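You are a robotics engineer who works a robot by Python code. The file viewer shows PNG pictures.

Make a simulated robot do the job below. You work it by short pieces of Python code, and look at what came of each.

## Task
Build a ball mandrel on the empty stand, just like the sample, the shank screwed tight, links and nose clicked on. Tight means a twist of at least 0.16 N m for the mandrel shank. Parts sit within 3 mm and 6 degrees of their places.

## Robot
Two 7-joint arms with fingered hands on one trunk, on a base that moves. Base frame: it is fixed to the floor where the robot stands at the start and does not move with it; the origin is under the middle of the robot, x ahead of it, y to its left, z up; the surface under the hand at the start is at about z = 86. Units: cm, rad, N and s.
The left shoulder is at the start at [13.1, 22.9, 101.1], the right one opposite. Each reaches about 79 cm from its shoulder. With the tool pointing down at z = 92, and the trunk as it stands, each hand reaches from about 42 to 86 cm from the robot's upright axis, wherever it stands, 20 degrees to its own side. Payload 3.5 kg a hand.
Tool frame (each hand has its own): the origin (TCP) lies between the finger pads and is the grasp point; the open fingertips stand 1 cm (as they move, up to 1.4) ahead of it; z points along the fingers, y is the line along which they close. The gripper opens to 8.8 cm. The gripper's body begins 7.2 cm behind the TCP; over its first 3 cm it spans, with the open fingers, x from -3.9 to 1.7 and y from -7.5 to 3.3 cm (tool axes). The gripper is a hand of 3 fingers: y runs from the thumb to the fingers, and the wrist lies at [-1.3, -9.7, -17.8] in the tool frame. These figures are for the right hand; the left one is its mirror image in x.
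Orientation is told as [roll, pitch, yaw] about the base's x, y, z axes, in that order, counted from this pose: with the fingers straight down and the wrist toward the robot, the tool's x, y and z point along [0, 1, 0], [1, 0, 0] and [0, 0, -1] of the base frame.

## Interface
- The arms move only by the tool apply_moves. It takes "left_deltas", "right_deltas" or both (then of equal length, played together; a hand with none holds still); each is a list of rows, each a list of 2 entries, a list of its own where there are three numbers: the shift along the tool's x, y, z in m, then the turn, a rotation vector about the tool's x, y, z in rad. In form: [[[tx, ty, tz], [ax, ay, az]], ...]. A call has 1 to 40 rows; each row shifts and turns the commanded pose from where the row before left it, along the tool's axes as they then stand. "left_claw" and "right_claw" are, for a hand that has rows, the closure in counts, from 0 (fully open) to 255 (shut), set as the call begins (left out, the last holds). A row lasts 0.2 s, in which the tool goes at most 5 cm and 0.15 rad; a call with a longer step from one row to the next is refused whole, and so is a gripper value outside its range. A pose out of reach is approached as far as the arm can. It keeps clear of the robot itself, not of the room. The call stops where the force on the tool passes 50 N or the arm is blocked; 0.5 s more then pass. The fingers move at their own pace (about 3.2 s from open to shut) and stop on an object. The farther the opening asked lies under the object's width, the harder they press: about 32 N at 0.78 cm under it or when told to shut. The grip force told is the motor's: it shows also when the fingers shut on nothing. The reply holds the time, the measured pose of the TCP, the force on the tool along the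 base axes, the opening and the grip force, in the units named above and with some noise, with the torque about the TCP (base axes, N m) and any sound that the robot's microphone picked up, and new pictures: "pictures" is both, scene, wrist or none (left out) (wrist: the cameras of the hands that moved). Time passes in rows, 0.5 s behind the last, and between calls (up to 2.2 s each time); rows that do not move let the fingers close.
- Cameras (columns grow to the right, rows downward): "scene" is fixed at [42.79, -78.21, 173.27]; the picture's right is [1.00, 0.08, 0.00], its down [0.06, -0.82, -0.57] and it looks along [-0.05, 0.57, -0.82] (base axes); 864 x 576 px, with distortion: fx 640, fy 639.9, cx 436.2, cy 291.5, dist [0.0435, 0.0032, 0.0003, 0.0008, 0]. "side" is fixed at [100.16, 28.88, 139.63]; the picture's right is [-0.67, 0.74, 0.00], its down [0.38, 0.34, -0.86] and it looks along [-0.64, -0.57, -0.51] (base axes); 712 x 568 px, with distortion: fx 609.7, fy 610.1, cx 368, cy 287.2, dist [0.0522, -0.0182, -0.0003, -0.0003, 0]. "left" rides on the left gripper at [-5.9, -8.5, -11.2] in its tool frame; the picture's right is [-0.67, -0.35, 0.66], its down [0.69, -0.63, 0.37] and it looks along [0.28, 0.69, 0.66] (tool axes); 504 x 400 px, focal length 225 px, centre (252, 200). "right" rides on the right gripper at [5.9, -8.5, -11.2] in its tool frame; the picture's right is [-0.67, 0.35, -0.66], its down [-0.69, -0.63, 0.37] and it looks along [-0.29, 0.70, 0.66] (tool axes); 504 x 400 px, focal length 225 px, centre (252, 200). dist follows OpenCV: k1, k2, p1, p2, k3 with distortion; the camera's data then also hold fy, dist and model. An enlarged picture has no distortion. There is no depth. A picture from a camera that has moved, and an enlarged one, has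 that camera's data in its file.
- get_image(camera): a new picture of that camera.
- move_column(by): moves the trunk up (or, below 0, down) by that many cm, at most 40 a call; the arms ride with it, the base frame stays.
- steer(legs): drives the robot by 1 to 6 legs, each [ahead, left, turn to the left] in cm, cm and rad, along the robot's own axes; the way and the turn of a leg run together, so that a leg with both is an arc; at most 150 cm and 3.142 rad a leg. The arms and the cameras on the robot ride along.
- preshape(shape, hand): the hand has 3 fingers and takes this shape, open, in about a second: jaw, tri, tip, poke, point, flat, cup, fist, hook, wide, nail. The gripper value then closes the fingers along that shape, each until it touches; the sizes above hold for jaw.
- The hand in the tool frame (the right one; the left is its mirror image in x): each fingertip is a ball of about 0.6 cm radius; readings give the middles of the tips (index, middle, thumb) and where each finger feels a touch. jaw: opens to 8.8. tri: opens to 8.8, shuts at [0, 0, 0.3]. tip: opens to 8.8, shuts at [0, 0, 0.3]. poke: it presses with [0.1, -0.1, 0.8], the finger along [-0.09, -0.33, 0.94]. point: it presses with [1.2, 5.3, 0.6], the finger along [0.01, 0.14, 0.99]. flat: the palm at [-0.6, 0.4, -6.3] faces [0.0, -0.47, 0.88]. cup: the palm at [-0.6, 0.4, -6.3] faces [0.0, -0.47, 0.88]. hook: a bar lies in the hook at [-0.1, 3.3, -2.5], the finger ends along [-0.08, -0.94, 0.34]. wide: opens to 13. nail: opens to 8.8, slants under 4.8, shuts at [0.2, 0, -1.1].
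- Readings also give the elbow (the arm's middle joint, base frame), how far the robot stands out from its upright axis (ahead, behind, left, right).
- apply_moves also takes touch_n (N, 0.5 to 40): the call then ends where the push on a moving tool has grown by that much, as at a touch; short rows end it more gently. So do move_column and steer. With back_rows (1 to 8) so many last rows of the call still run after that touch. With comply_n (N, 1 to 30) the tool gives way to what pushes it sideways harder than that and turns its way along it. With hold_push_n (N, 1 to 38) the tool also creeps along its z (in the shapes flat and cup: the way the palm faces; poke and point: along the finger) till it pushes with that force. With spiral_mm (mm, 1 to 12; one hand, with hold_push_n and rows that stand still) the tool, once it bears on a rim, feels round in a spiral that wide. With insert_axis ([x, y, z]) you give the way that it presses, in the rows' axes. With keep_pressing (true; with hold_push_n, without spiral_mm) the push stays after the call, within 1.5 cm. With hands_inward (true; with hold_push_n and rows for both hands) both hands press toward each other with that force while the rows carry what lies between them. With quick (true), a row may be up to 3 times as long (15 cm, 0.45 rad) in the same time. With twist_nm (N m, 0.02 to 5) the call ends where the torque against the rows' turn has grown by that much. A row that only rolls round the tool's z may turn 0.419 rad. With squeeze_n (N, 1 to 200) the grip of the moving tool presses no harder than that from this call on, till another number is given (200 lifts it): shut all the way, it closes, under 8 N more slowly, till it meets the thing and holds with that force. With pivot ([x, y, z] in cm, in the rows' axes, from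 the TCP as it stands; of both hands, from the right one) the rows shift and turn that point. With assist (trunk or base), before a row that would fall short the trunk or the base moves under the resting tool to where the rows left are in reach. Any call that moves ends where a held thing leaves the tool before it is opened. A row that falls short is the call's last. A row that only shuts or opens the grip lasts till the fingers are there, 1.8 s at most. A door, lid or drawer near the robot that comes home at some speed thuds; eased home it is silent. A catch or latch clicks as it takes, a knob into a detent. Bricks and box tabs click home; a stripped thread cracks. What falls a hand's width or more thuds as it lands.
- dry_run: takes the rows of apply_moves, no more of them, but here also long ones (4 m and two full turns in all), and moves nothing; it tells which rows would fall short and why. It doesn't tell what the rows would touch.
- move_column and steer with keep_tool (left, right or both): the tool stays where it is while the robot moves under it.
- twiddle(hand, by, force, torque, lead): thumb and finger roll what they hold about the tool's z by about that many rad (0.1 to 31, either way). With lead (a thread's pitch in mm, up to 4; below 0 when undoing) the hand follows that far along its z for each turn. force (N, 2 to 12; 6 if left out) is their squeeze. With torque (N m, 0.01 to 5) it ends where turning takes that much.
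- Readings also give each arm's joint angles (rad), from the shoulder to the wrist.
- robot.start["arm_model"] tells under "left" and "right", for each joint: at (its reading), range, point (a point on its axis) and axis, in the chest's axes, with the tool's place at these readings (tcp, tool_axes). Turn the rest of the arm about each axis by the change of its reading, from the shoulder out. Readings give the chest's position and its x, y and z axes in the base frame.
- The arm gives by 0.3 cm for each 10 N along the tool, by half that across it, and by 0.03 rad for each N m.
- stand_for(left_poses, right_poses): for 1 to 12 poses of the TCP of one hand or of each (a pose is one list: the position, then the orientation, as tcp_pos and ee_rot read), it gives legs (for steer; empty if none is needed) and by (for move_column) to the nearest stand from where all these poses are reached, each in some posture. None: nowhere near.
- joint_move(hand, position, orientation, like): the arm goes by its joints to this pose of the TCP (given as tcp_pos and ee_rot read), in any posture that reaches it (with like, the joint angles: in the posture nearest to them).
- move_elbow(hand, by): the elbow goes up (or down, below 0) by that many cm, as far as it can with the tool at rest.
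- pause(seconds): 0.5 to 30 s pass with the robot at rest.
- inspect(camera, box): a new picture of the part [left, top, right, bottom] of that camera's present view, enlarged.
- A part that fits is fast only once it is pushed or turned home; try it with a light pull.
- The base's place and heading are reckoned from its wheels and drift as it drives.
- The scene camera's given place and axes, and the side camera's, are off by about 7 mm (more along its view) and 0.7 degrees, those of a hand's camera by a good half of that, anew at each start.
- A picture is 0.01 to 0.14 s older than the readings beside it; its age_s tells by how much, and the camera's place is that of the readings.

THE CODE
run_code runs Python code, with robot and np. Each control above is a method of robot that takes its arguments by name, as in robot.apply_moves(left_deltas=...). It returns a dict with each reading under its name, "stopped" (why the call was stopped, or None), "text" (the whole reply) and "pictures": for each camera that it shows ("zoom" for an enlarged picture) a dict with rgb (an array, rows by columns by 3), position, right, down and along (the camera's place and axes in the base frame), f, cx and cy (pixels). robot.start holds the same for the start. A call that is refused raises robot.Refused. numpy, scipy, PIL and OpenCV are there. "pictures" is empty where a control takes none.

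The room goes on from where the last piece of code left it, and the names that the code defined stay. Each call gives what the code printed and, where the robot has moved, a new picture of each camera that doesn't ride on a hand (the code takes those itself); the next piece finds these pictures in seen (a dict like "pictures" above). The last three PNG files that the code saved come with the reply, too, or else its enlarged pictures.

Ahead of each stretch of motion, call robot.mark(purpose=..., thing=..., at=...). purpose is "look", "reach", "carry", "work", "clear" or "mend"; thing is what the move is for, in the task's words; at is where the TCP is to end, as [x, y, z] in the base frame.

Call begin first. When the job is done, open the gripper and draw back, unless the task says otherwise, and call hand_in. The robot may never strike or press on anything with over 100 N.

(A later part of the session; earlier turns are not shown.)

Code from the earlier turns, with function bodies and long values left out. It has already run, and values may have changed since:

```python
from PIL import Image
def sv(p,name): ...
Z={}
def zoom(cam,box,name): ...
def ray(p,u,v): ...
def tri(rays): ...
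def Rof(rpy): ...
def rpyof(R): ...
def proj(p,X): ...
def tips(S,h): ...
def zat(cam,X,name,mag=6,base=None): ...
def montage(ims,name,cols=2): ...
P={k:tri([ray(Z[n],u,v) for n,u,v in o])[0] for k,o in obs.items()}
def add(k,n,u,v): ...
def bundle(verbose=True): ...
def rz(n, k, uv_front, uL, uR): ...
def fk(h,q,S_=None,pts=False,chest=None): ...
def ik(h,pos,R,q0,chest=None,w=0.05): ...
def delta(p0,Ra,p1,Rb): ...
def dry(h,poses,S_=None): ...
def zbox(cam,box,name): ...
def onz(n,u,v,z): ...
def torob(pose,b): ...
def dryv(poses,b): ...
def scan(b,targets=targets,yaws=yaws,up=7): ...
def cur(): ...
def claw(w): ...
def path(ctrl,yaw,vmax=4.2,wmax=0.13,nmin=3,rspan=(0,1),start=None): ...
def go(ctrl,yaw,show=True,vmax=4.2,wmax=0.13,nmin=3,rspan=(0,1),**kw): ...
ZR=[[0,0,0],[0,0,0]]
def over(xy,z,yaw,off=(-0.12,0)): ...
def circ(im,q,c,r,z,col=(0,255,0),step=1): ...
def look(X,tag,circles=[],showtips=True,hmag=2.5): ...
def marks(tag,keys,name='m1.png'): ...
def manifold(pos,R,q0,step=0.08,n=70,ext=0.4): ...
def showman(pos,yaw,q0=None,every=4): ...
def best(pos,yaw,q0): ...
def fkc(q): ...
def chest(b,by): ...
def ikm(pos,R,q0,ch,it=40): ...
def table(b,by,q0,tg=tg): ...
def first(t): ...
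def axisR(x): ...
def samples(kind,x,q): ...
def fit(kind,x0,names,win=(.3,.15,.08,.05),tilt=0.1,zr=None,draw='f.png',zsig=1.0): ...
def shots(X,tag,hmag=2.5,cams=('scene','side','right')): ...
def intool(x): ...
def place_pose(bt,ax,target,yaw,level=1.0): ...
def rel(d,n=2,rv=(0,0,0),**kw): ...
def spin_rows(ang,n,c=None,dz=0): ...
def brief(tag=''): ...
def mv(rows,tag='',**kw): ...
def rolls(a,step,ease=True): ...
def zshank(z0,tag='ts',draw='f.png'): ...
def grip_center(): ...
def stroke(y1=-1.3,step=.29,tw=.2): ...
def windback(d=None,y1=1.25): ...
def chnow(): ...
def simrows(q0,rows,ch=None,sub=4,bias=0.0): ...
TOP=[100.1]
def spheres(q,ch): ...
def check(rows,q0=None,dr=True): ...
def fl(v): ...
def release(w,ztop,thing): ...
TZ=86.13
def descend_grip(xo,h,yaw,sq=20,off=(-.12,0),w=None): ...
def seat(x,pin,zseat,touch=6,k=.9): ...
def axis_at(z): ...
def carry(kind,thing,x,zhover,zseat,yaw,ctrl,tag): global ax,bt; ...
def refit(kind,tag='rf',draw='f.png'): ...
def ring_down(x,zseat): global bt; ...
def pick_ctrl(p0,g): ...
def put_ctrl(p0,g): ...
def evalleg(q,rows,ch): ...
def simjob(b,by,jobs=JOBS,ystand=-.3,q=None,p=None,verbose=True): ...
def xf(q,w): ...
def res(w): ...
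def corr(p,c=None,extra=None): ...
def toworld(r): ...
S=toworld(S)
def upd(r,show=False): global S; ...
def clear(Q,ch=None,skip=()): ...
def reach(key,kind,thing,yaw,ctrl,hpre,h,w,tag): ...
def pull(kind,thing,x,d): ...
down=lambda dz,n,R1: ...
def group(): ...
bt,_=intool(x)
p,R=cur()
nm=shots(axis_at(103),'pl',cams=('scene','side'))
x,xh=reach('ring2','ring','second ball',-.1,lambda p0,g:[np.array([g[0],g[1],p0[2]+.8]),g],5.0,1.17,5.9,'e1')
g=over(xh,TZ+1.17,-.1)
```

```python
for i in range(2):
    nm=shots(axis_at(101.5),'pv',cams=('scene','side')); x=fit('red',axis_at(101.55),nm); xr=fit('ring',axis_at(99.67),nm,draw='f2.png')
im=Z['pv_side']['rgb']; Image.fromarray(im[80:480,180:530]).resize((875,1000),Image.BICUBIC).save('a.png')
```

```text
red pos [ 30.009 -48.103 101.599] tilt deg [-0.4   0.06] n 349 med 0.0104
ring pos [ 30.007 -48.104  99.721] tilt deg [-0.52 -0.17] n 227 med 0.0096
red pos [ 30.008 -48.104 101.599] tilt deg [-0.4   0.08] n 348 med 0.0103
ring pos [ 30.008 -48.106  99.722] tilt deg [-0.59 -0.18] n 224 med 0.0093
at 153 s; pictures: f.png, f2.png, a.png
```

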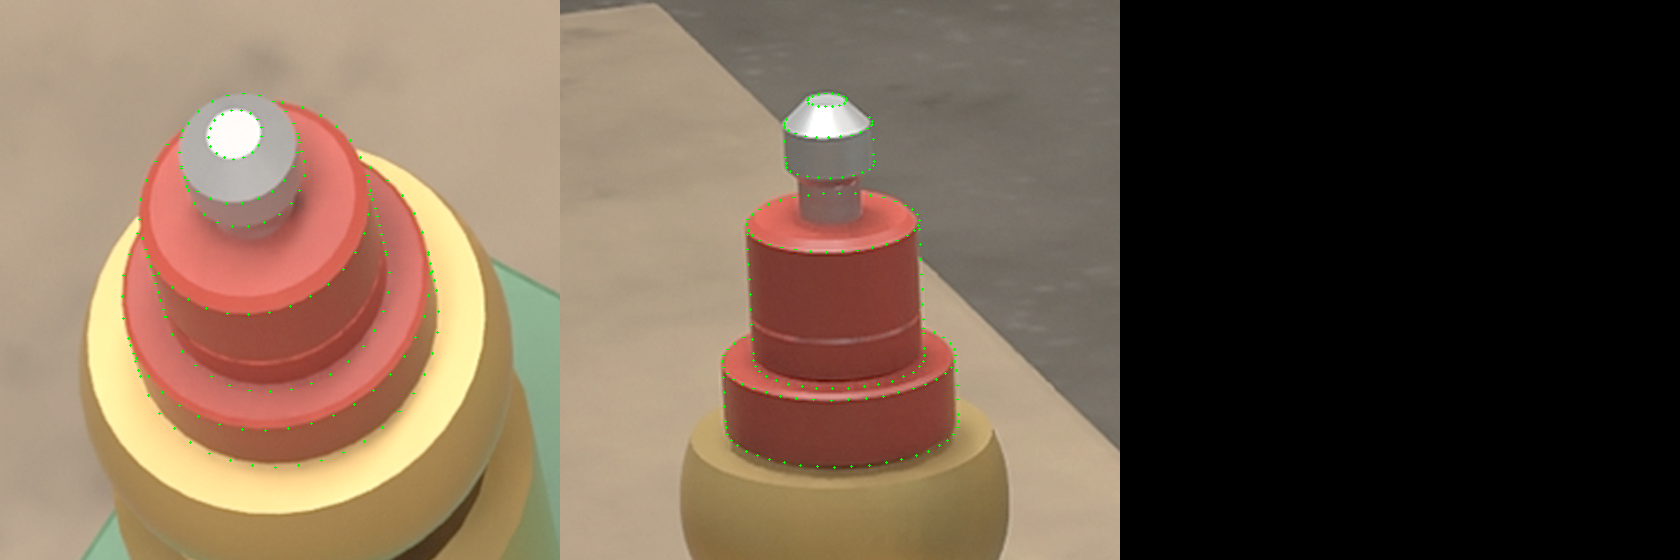

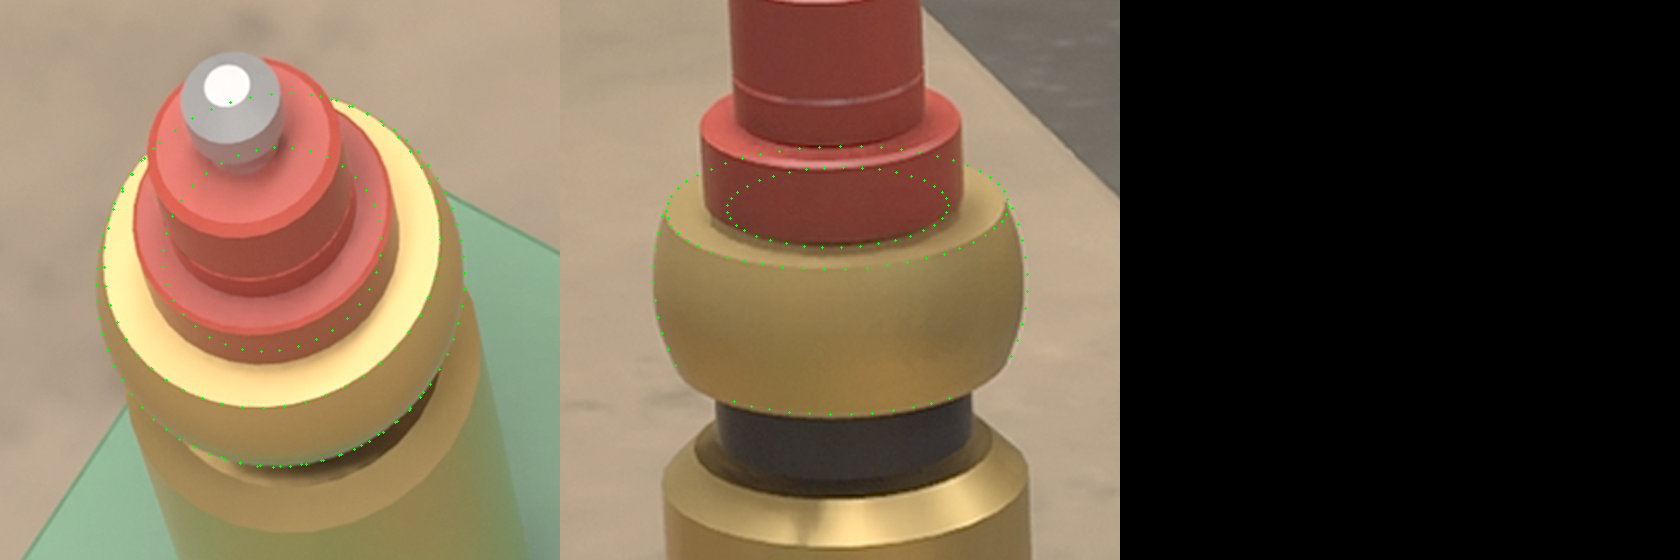

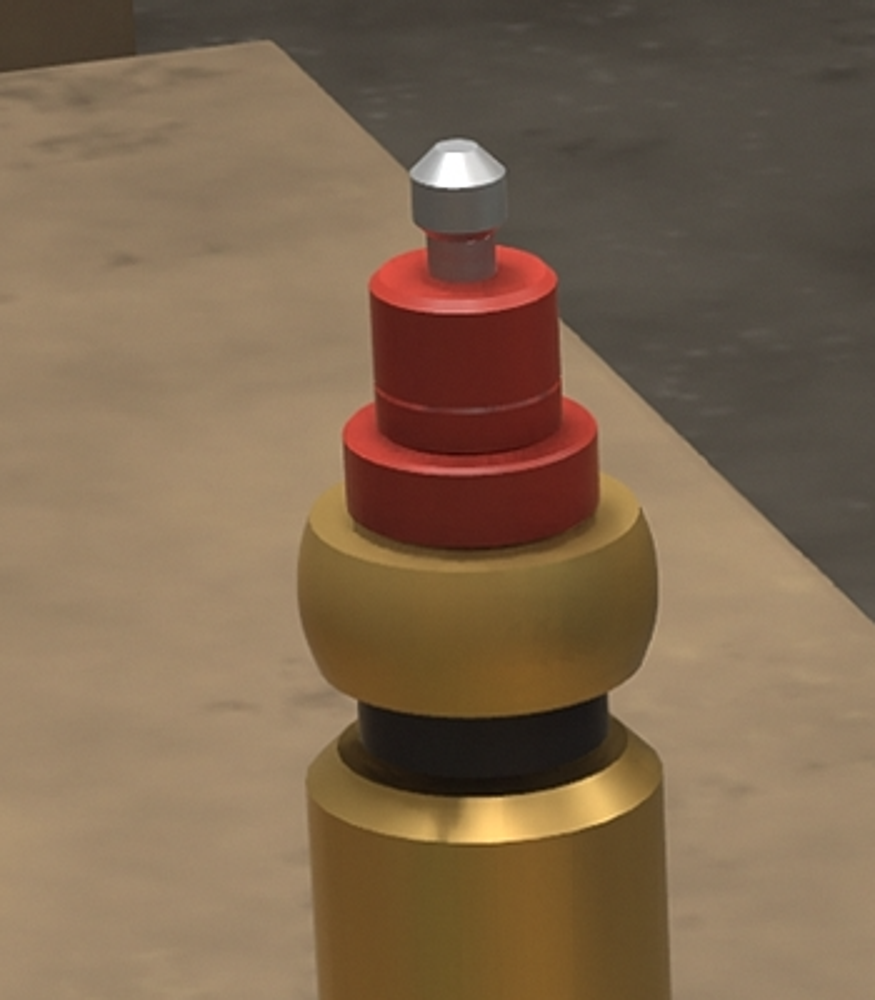

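```python
xo=np.array([40.15,-24.55,TZ])
descend_grip(xo,1.17,-.1,sq=16)
nm=shots([*xo[:2],87.5],'e2',3); x=fit('ring',xo,nm); print(intool(x))
```

```text
down t 154.6 pos [40.37, -24.3, 87.26] rot [0.001, 0.0, -0.101] F [0.5, 0.0, 0.2] T [-0.01, -0.01, 0.04] w 6.09 g 0.0 | []
   want [ 40.162 -24.431  87.3  ]
grip t 156.7 pos [40.39, -24.3, 87.28] rot [0.001, 0.0, -0.101] F [1.0, 0.6, 0.1] T [-0.02, -0.02, 0.03] w 3.16 g 15.7 | ['right_mean force: [0.05, 0.12, -0.34]']
   [[0.47, 1.87, 0.24], [-1.0, 1.98, 0.39], [0.01, -2.89, 0.34]] [[0.38, 1.47, 0.3], [-0.95, 1.64, 0.36], [-0.02, -2.45, 0.33]]
ring pos [ 39.941 -24.609  86.106] tilt deg [-0.75 -0.15] n 268 med 0.0096
(array([-0.354, -0.415,  1.174]), array([ 0.014, -0.004, -1.   ]))
at 157 s; pictures: scene, side, f.png
```

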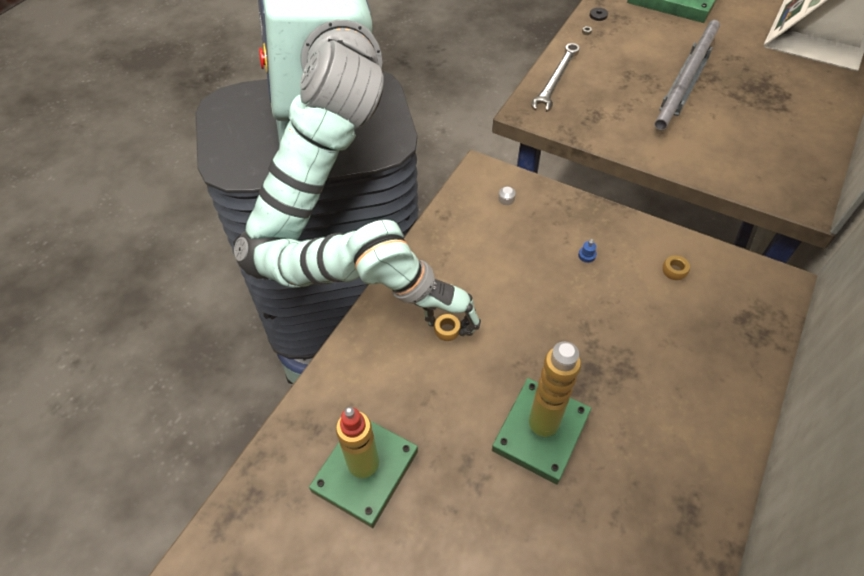

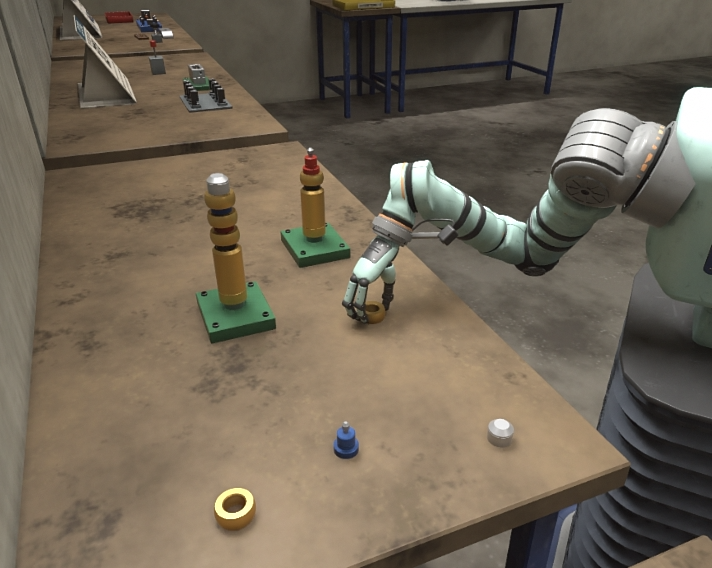

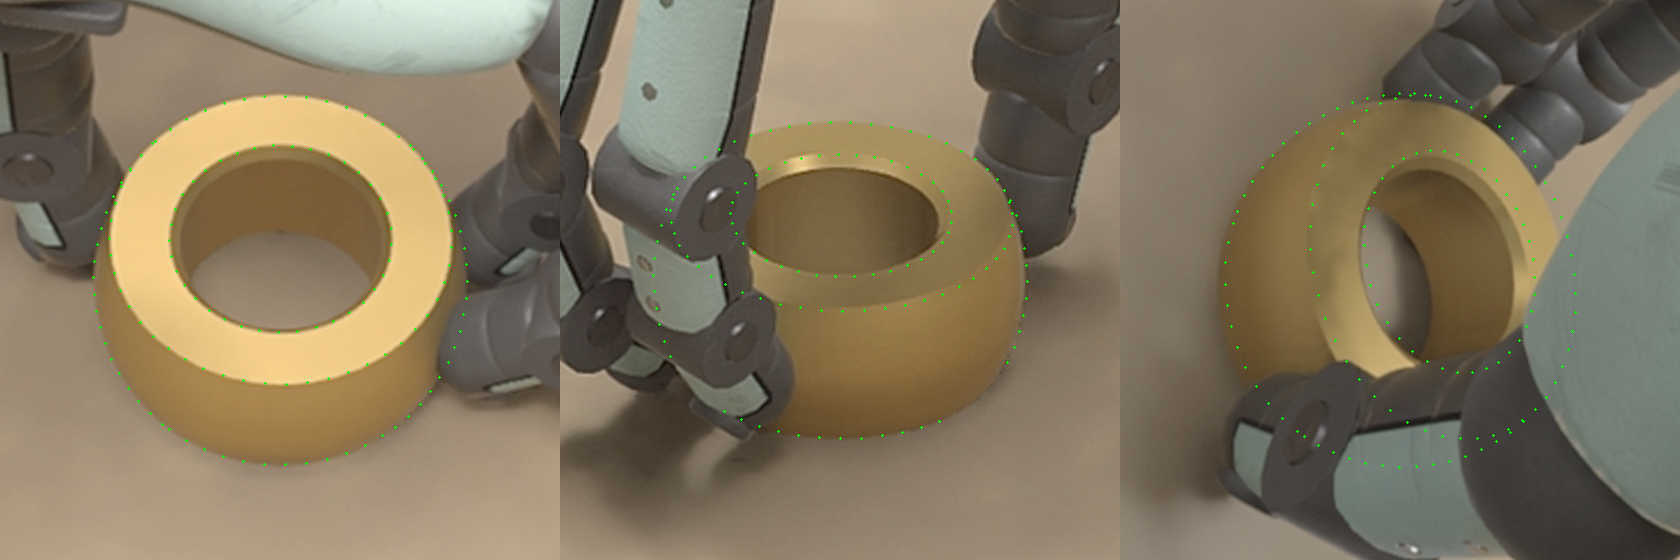

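```python
TOP[0]=105.95
def put2(p0,g):
    u=p0[:2]-g[:2];u/=np.linalg.norm(u)
    return [p0+[0,0,13],g+[*(u*8),3.0],g+[0,0,2.2],g]
x=carry('ring','second ball',x,106.45,102.52,-.15,put2,'e3')
bt,_=intool(x)
mv(rel(axis_at(105.0)+[0,.02,0]-x[:3],2),'approach'); x=refit('ring')
```

```text
n 14 q [-0.91  0.87  1.8   1.39  2.32 -2.15  0.14] err 0.00 margin 0.09 end 0.24 dq 0.18 elbow [  9. -27. 109.] {'build': (10.5, 'wrist', 14), 'sample': (18.2, 'wrist', 5), 'table': (5.8, 'elbow', 0)}
   every row is in reach
dist/bottom-top [[14.7, -0.2], [11.0, 1.6], [7.1, 2.9], [3.7, 3.0], [1.4, 2.2], [0.7, 1.0], [0.6, 0.5]]
carry t 159.8 pos [30.49, -47.91, 107.64] rot [0.002, 0.0, -0.146] F [0.5, 0.3, -0.9] T [0.0, 0.03, 0.0] w 3.16 g 15.9 | []
[-0.871, 0.88, 1.82, 1.389, 2.316, -2.213, 0.175] [9.63, -27.22, 108.47]
ring pos [ 30.072 -48.197 106.433] tilt deg [-0.1  -0.24] n 269 med 0.0073
ring pos [ 30.072 -48.198 106.433] tilt deg [-0.16 -0.21] n 223 med 0.0071
(array([-0.348, -0.372,  1.206]), array([ 0.004, -0.004, -1.   ])) off [-0.06   0.083  0.017]
approach t 160.7 pos [30.37, -47.82, 106.23] rot [0.0, 0.002, -0.147] F [0.4, -0.1, -1.9] T [0.03, -0.02, 0.03] w 3.16 g 16.3 | []
ring pos [ 30.038 -48.026 104.954] tilt deg [-0.27 -0.23] n 227 med 0.0065
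   off [-0.026 -0.094  0.   ]
at 161 s; pictures: scene, side, f.png
```

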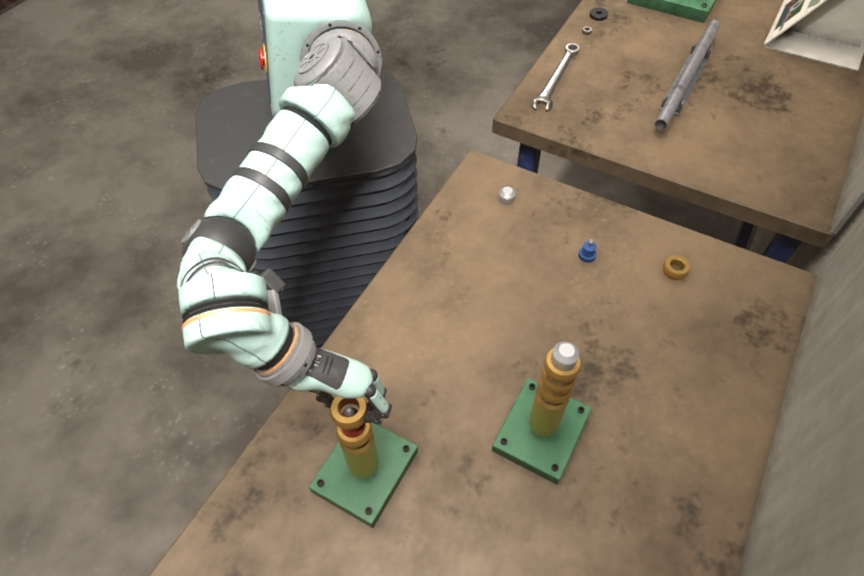

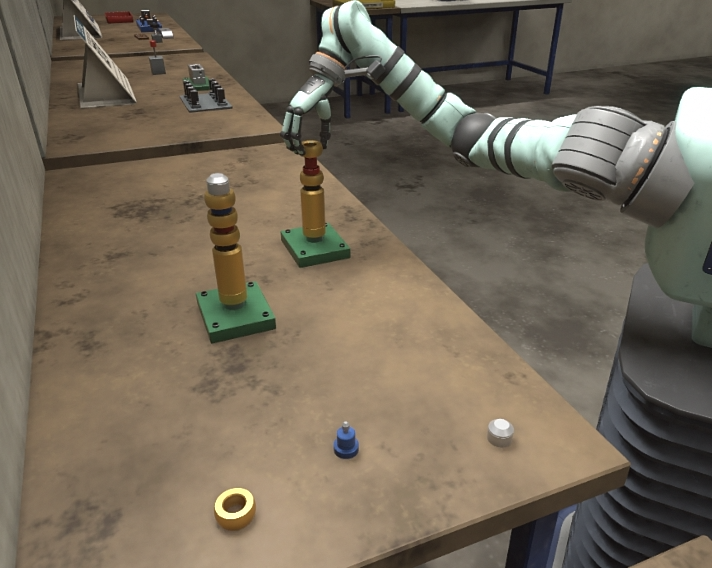

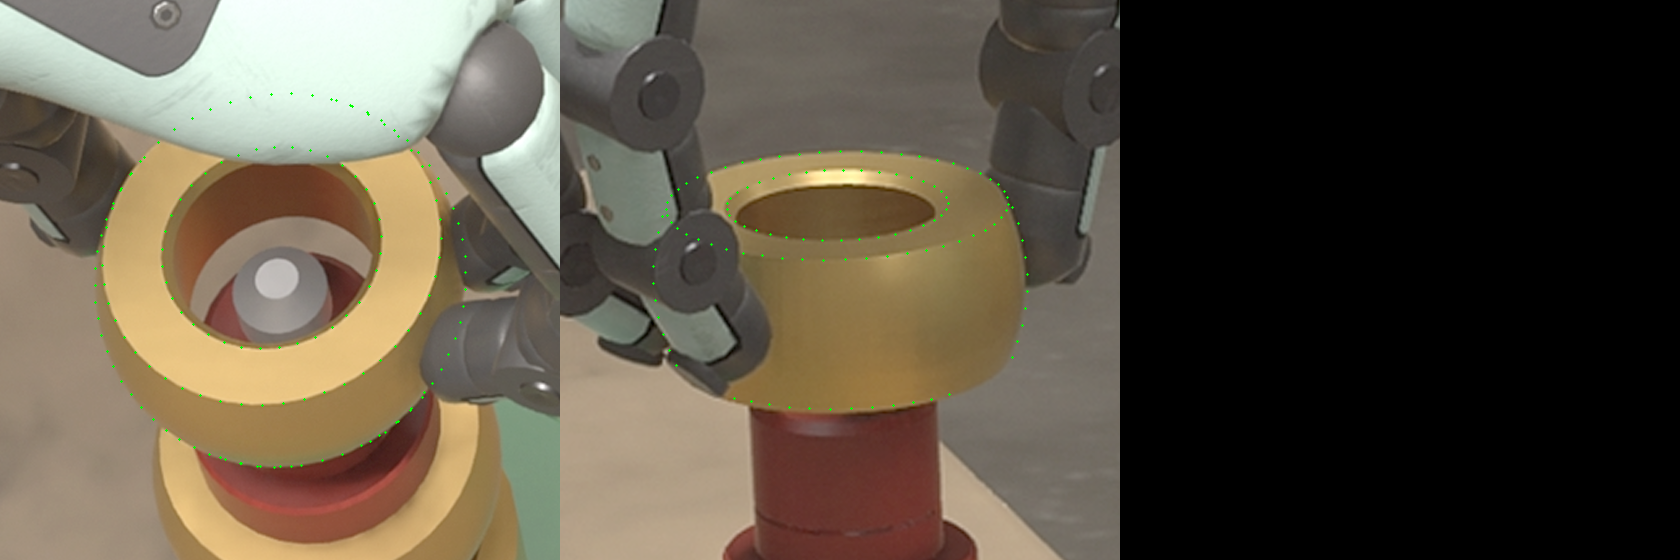

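```python
dz=x[2]-102.62
r=mv(rel([-.02,-.05,-.2],1)+rel([0,0,-(dz-.2)],7),'seat',touch_n=5)
x=refit('ring')
if x[2]<102.85:
    p,R=cur(); robot.mark(purpose='mend',thing='black link',at=fl(p-[0,0,.15]))
    r=mv(rel([0,-.1,-.6-(x[2]-102.62)],5),'press',touch_n=14)
    x=refit('ring'); xr=fit('ring',axis_at(99.67),['rf_scene','rf_side'],draw='f2.png',tilt=.005)
```

```text
seat t 162.6 pos [30.43, -47.88, 103.95] rot [0.0, 0.002, -0.147] F [1.0, -1.0, -1.3] T [0.01, 0.0, 0.01] w 3.2 g 16.2 | []
ring pos [ 29.979 -48.153 102.641] tilt deg [-0.18 -0.44] n 217 med 0.0083
   off [0.033 0.022 0.   ]
press t 163.9 pos [30.43, -47.73, 103.69] rot [-0.002, 0.002, -0.146] F [0.7, 0.5, 7.7] T [0.01, 0.04, 0.0] w 3.22 g 15.6 | ['heard: snap']
ring pos [ 30.004 -48.066 102.49 ] tilt deg [-0.75 -0.68] n 226 med 0.0093
   off [ 0.008 -0.066  0.   ]
ring pos [ 30.012 -48.111  99.629] tilt deg [-0.07 -0.15] n 184 med 0.0124
at 164 s; pictures: scene, side, f.png, f2.png
```

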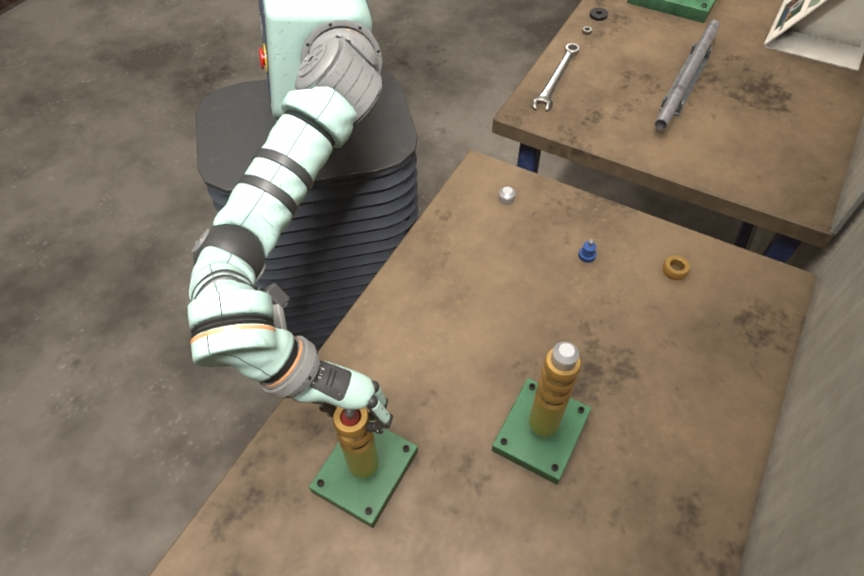

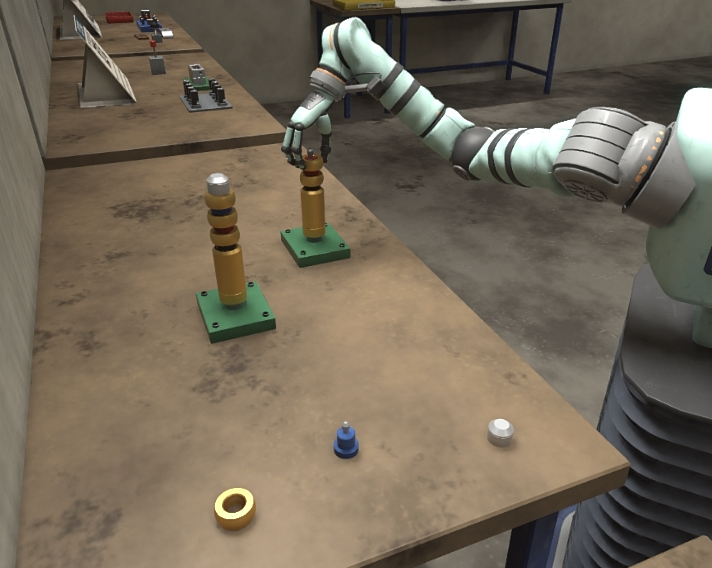

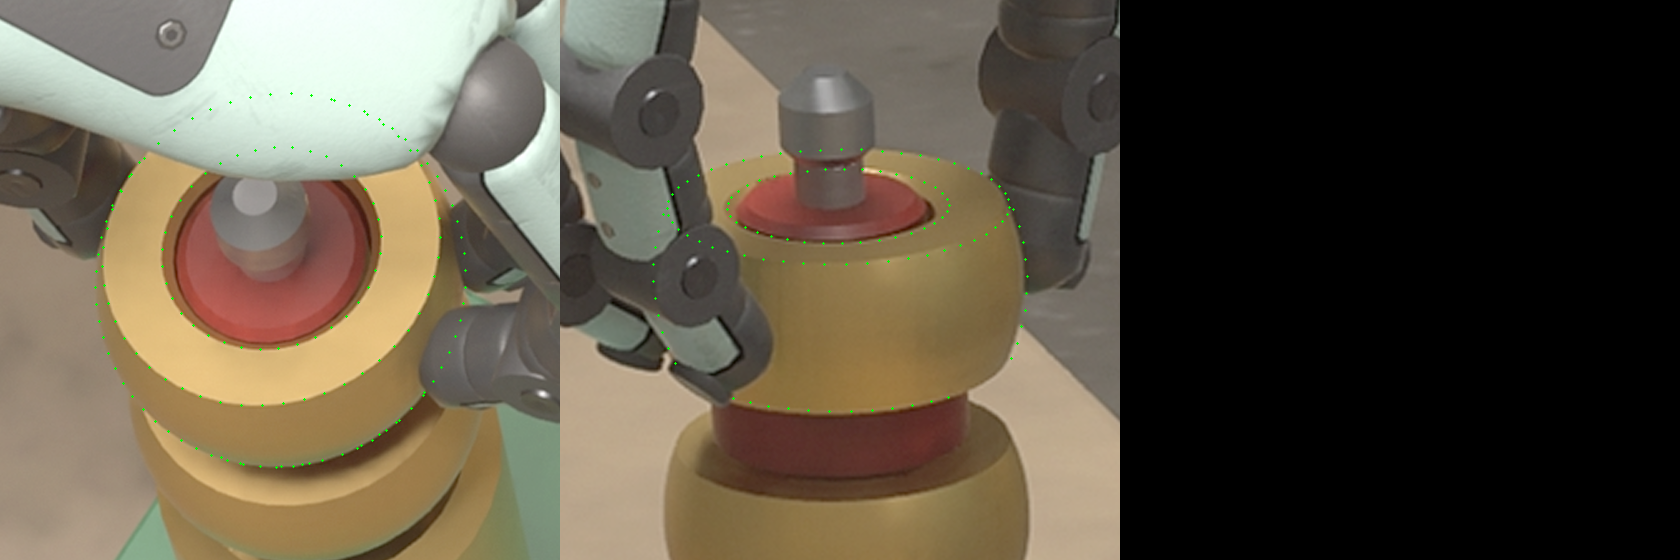

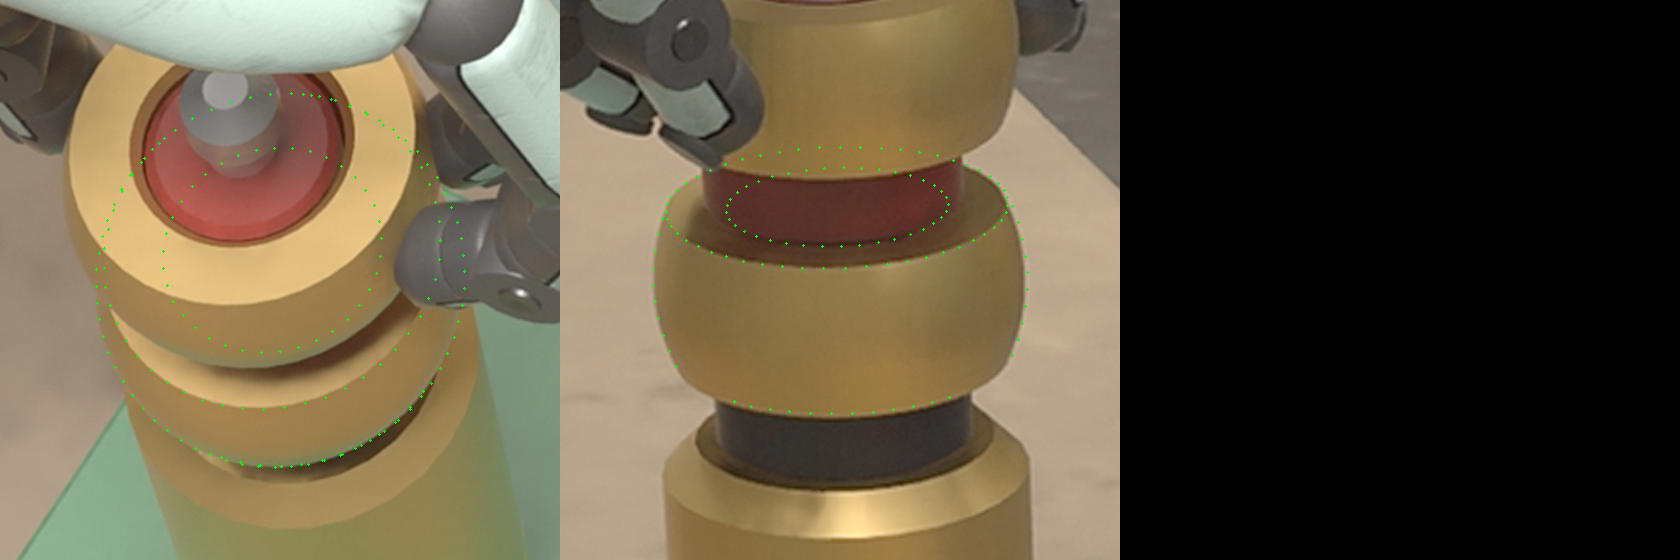

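```python
release(6.1,108.3,'second ball')
nm=shots(axis_at(101.5),'pv',cams=('scene','side')); xr=fit('ring',axis_at(99.67),nm,draw=None,tilt=.005); xr=fit('ring',axis_at(102.55),nm,draw=None,tilt=.005)
p0,_=cur(); h=axis_at(108.5)
for y in [-.4,-.2,0,.2,.4]:
    g=over(P['blue'],88.15,y); print(y)
    Q=check(path(pick_ctrl(p0,g),y)); Q=check(path(put2(g,h),-.15,start=(g,Rof([0,0,y]))),Q[-1],dr=False)
    TOP[0]=108.8
    for y2 in [-.3,0,.4]:
        p1=axis_at(111); g2=over(P['ring3'],87.3,y2); print('   ring3',y2,end=''); check([[[0,0,-.025],[0,0,0]]]+path(pick_ctrl(p1,g2),y2,start=(p1,Rof([0,0,-.15]))),Q[-1],dr=False)
    TOP[0]=105.9
```

```text
release t 167.0 pos [30.25, -47.93, 108.04] rot [0.0, 0.002, -0.148] F [-0.6, 0.3, 0.8] T [0.01, -0.02, 0.03] w 6.22 g 0.0 | []
ring pos [ 30.011 -48.116  99.636] tilt deg [-0.35 -0.29] n 191 med 0.0122
ring pos [ 30.01  -48.088 102.497] tilt deg [-0.33 -0.22] n 268 med 0.008
-0.4
  n 21 q [-1.02  2.1   0.69  2.14  1.12 -1.14  2.23] err 0.00 margin 0.14 end 0.14 dq 0.15 elbow [ 39. -23. 124.] {'build': (10.4, 'wrist', 4), 'sample': (15.0, 'wrist', 9), 'table': (15.0, 'fore', 21)}
   every row is in reach
  n 22 q [-0.88  0.9   1.85  1.36  2.33 -2.25  0.19] err 0.00 margin 0.14 end 0.28 dq 0.15 elbow [ 10. -28. 109.] {'build': (11.1, 'wrist', 22), 'sample': (15.2, 'wrist', 12), 'table': (15.0, 'fore', 0)}
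   ring3 -0.3  n 26 q [-1.15  2.47  0.62  1.46  1.42 -0.56  1.64] err 0.00 margin 0.00 end 0.00 dq 0.16 elbow [ 46. -15. 124.] {'build': (8.4, 'wrist', 0), 'sample': (12.3, 'wrist', 12), 'table': (14.2, 'fore', 26)}
   ring3 0  n 26 q [-1.15  2.44  0.58  1.43  1.61 -0.3   1.06] err 0.00 margin 0.00 end 0.00 dq 0.23 elbow [ 46. -16. 124.] {'build': (8.4, 'wrist', 0), 'sample': (11.7, 'wrist', 13), 'table': (14.2, 'fore', 26)}
   ring3 0.4  n 26 q [-1.14  2.4   0.54  1.38  2.81 -0.26 -0.5 ] err 1.17 margin 0.02 end 0.02 dq 0.35 elbow [ 45. -17. 124.] {'build': (8.4, 'wrist', 0), 'sample': (11.0, 'wrist', 13), 'table': (15.0, 'fore', 26)}
-0.2
  n 21 q [-0.82  2.06  0.48  2.16  1.02 -0.95  2.  ] err 0.00 margin 0.23 end 0.33 dq 0.16 elbow [ 38. -24. 124.] {'build': (10.4, 'wrist', 3), 'sample': (14.7, 'wrist', 10), 'table': (15.0, 'fore', 21)}
   every row is in reach
  n 22 q [-0.88  0.9   1.85  1.36  2.33 -2.25  0.19] err 0.00 margin 0.22 end 0.28 dq 0.16 elbow [ 10. -28. 109.] {'build': (11.2, 'wrist', 22), 'sample': (14.8, 'wrist', 11), 'table': (15.0, 'fore', 0)}
   ring3 -0.3  n 26 q [-1.15  2.47  0.62  1.46  1.42 -0.56  1.64] err 0.00 margin 0.00 end 0.00 dq 0.16 elbow [ 46. -15. 124.] {'build': (8.4, 'wrist', 0), 'sample': (12.3, 'wrist', 12), 'table': (14.2, 'fore', 26)}
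   ring3 0  n 26 q [-1.15  2.44  0.58  1.43  1.6  -0.3   1.06] err 0.00 margin 0.00 end 0.00 dq 0.23 elbow [ 46. -16. 123.] {'build': (8.4, 'wrist', 0), 'sample': (11.7, 'wrist', 13), 'table': (14.2, 'fore', 26)}
   ring3 0.4  n 26 q [-1.14  2.4   0.54  1.38  2.81 -0.26 -0.5 ] err 1.17 margin 0.02 end 0.02 dq 0.36 elbow [ 45. -17. 124.] {'build': (8.4, 'wrist', 0), 'sample': (11.0, 'wrist', 13), 'table': (15.0, 'fore', 26)}
0
  n 21 q [-0.51  2.05  0.13  2.16  0.94 -0.73  1.77] err 0.00 margin 0.25 end 0.36 dq 0.18 elbow [ 37. -24. 124.] {'build': (10.4, 'wrist', 4), 'sample': (14.3, 'wrist', 10), 'table': (15.0, 'fore', 21)}
   every row is in reach
  n 22 q [-0.89  0.9   1.84  1.36  2.33 -2.23  0.18] err 0.00 margin 0.21 end 0.27 dq 0.18 elbow [ 10. -28. 109.] {'build': (11.2, 'wrist', 22), 'sample': (14.3, 'wrist', 11), 'table': (15.0, 'fore', 0)}
   ring3 -0.3  n 26 q [-1.15  2.47  0.61  1.46  1.43 -0.56  1.64] err 0.00 margin 0.00 end 0.00 dq 0.16 elbow [ 46. -15. 124.] {'build': (8.4, 'wrist', 0), 'sample': (12.3, 'wrist', 12), 'table': (14.2, 'fore', 26)}
   ring3 0  n 26 q [-1.15  2.44  0.58  1.43  1.61 -0.3   1.06] err 0.00 margin 0.00 end 0.00 dq 0.22 elbow [ 46. -16. 124.] {'build': (8.4, 'wrist', 0), 'sample': (11.7, 'wrist', 13), 'table': (14.2, 'fore', 26)}
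   ring3 0.4  n 26 q [-1.14  2.41  0.54  1.37  2.86 -0.26 -0.54] err 1.03 margin 0.00 end 0.00 dq 0.33 elbow [ 45. -17. 124.] {'build': (8.4, 'wrist', 0), 'sample': (11.0, 'wrist', 13), 'table': (15.0, 'fore', 26)}
0.2
  n 21 q [-0.21  1.45  0.17  2.14  1.27 -1.11  1.04] err 0.00 margin 0.26 end 0.38 dq 0.19 elbow [ 31. -29. 110.] {'build': (10.4, 'wrist', 4), 'sample': (13.5, 'elbow', 19), 'table': (15.0, 'fore', 21)}
   every row is in reach
  n 22 q [-0.89  0.89  1.83  1.36  2.33 -2.22  0.17] err 0.00 margin 0.20 end 0.26 dq 0.19 elbow [  9. -28. 109.] {'build': (10.8, 'upper', 7), 'sample': (13.5, 'elbow', 2), 'table': (15.0, 'fore', 0)}
   ring3 -0.3  n 26 q [-1.15  2.47  0.62  1.46  1.42 -0.56  1.64] err 0.00 margin 0.00 end 0.00 dq 0.15 elbow [ 46. -15. 124.] {'build': (8.4, 'wrist', 0), 'sample': (12.3, 'wrist', 12), 'table': (14.2, 'fore', 26)}
   ring3 0  n 26 q [-1.15  2.44  0.58  1.43  1.6  -0.3   1.06] err 0.00 margin 0.00 end 0.00 dq 0.22 elbow [ 46. -16. 123.] {'build': (8.4, 'wrist', 0), 'sample': (11.7, 'wrist', 13), 'table': (14.2, 'fore', 26)}
   ring3 0.4  n 26 q [-1.15  2.4   0.55  1.37  2.84 -0.26 -0.53] err 1.02 margin 0.00 end 0.00 dq 0.32 elbow [ 45. -17. 123.] {'build': (8.4, 'wrist', 0), 'sample': (11.0, 'wrist', 13), 'table': (14.9, 'fore', 26)}
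0.4
  n 21 q [-0.17  1.28  0.26  2.09  1.44 -1.19  0.65] err 0.00 margin 0.26 end 0.43 dq 0.19 elbow [ 30. -28. 105.] {'build': (10.3, 'upper', 15), 'sample': (13.4, 'wrist', 10), 'table': (12.5, 'upper', 21)}
   every row is in reach
  n 22 q [-0.89  0.89  1.83  1.36  2.33 -2.22  0.17] err 0.00 margin 0.20 end 0.26 dq 0.19 elbow [  9. -28. 109.] {'build': (10.3, 'upper', 6), 'sample': (13.4, 'wrist', 11), 'table': (12.5, 'upper', 0)}
   ring3 -0.3  n 26 q [-1.15  2.47  0.62  1.46  1.42 -0.56  1.64] err 0.00 margin 0.00 end 0.00 dq 0.15 elbow [ 46. -15. 124.] {'build': (8.4, 'wrist', 0), 'sample': (12.3, 'wrist', 12), 'table': (14.2, 'fore', 26)}
   ring3 0  n 26 q [-1.15  2.44  0.58  1.43  1.6  -0.3   1.06] err 0.00 margin 0.00 end 0.00 dq 0.22 elbow [ 46. -16. 123.] {'build': (8.4, 'wrist', 0), 'sample': (11.7, 'wrist', 13), 'table': (14.2, 'fore', 26)}
   ring3 0.4  n 26 q [-1.15  2.4   0.55  1.37  2.84 -0.26 -0.53] err 1.02 margin 0.00 end 0.00 dq 0.32 elbow [ 45. -17. 123.] {'build': (8.4, 'wrist', 0), 'sample': (11.0, 'wrist', 13), 'table': (14.9, 'fore', 26)}
at 167 s; pictures: scene, side, 1845_zoom.png, 1846_zoom.png
```

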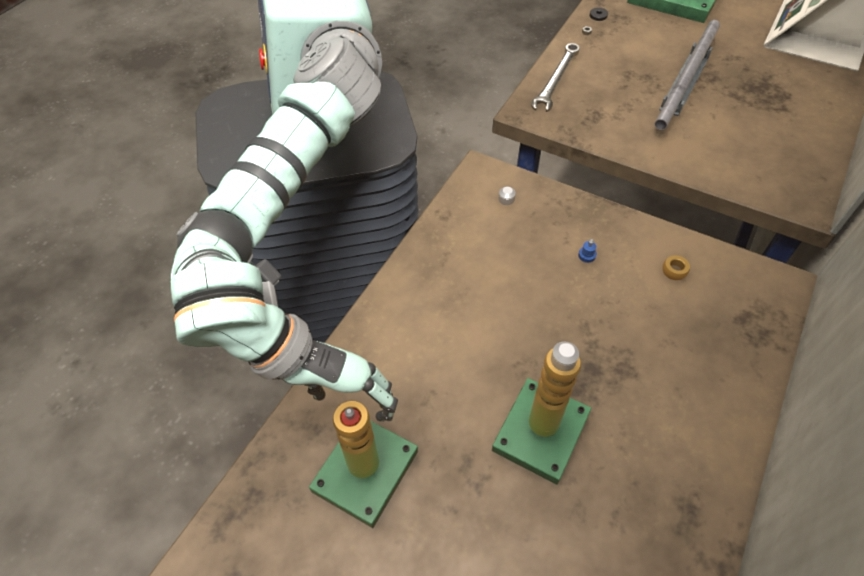

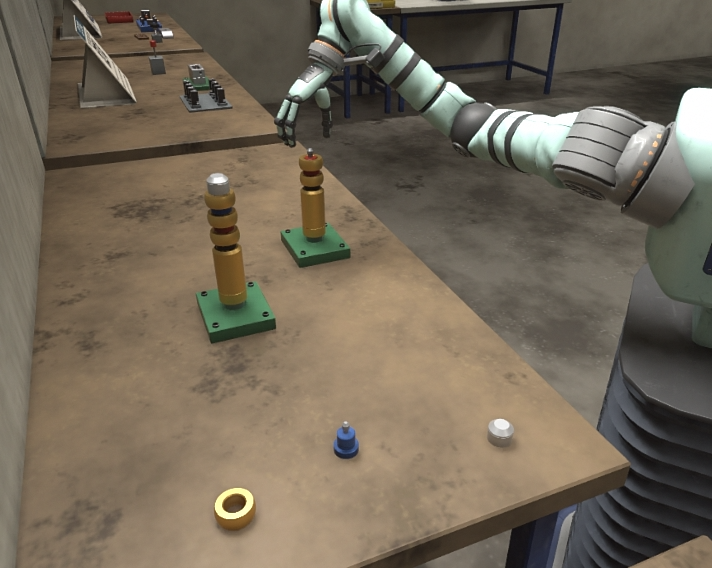

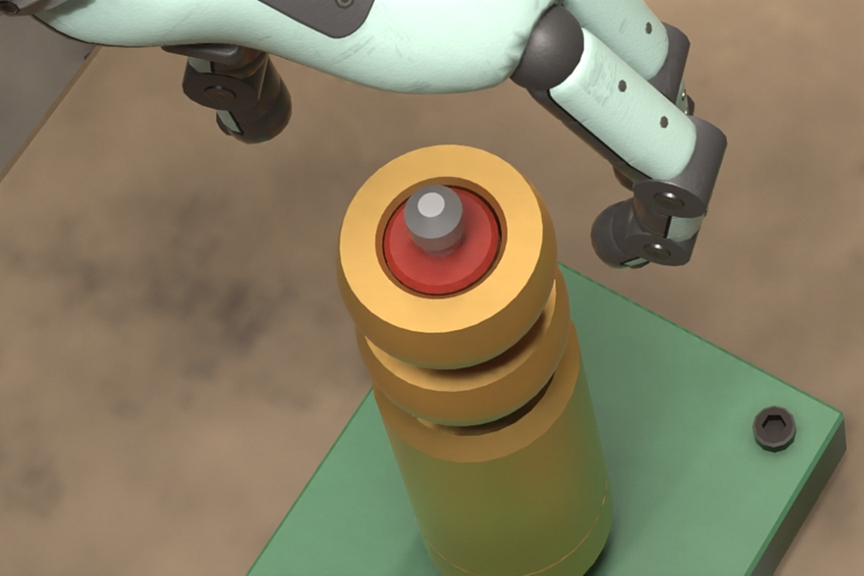

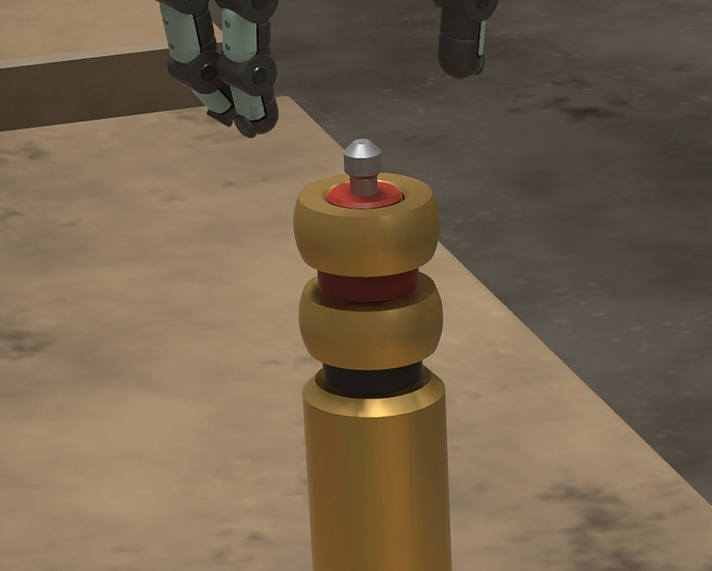

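```python
def descend_grip2(kind,x,xh,h,yaw,sq,tag):
    xo=np.r_[.4*x[:2]+.6*xh[:2],TZ]; g=over(xo,TZ+h,yaw); p,_=cur(); g2=g.copy(); g2[:2]=p[:2]+.7*(g[:2]-p[:2])
    rows=path([g2],yaw,vmax=1.3,nmin=2); t=robot.dry_run(right_deltas=rows)['text']; assert t.startswith('every'),t
    mv(rows,'down'); p,R=cur(); e=R.T@(g-p); print('   err in tool',e)
    if abs(e[0])>.13 or abs(e[1])>.25 or abs(e[2])>.2: rows=[[list(map(float,e*.6/100)),[0,0,0]]]+[ZR]*6
    else: rows=[ZR,ZR]
    mv(rows,'grip',right_claw=255,squeeze_n=sq); print('  ',S['right_fingertips'],S.get('right_touch'))
    nm=shots([*xo[:2],88],tag,3); x=fit(kind,x[:3],nm); print(intool(x)); return x
x,xh=reach('blue','blue','blue link',-.2,lambda p0,g:[np.array([*(p0[:2]*.35+g[:2]*.65),p0[2]+.5]),g+[0,0,5],g],4.5,2.0,4.0,'b1')
if np.linalg.norm(x[:2]-xh[:2])<.3: x=descend_grip2('blue',x,xh,2.0,-.2,20,'b2')
```

```text
n 22 q [-0.86  2.05  0.51  2.15  1.02 -0.95  2.  ] err 0.00 margin 0.23 end 0.30 dq 0.15 elbow [ 38. -24. 124.] {'build': (10.4, 'wrist', 3), 'sample': (14.7, 'wrist', 9), 'table': (15.0, 'fore', 22)}
reach t 171.5 pos [63.13, -7.59, 90.74] rot [0.004, -0.002, -0.198] F [0.5, -0.7, -0.2] T [0.05, 0.04, 0.03] w 3.96 g 0.0 | []
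[-0.684, 1.957, 0.468, 2.194, 1.157, -1.059, 1.878] [36.1, -25.43, 122.74] {'build': (21.1, 'upper', 0), 'sample': (16.7, 'elbow', 0), 'table': (17.8, 'fore', 0)}
blue pos [62.996 -8.012 86.12 ] tilt deg [-0.03 -0.01] n 352 med 0.0083
blue pos [63.08  -7.918 86.12 ] tilt deg [-0.03 -0.01] n 150 med 0.0077
in tool [-0.459 -0.058  4.618] [-0.35   0.007  4.619]
down t 172.5 pos [63.21, -8.03, 88.07] rot [0.004, 0.0, -0.2] F [0.3, -0.5, -0.2] T [-0.03, -0.03, -0.03] w 3.96 g 0.1 | []
   err in tool [ 0.16  -0.175 -0.059]
grip t 174.4 pos [63.08, -7.82, 88.08] rot [0.004, -0.002, -0.2] F [0.6, 0.5, -0.4] T [-0.01, 0.0, 0.0] w 1.23 g 20.1 | ['right_mean force: [0.16, 0.02, 0.24]']
   [[0.24, 1.23, 0.29], [-1.02, 1.23, 0.33], [0.15, -1.34, 0.23]] [[0.08, 1.02, 0.29], [-0.8, 0.88, 0.28], [0.01, -1.13, 0.32]]
blue pos [63.002 -8.108 86.129] tilt deg [0.37 0.01] n 395 med 0.0125
(array([-0.305, -0.023,  1.95 ]), array([-0.002,  0.003, -1.   ]))
at 174 s; pictures: scene, side, f2.png, f.png
```

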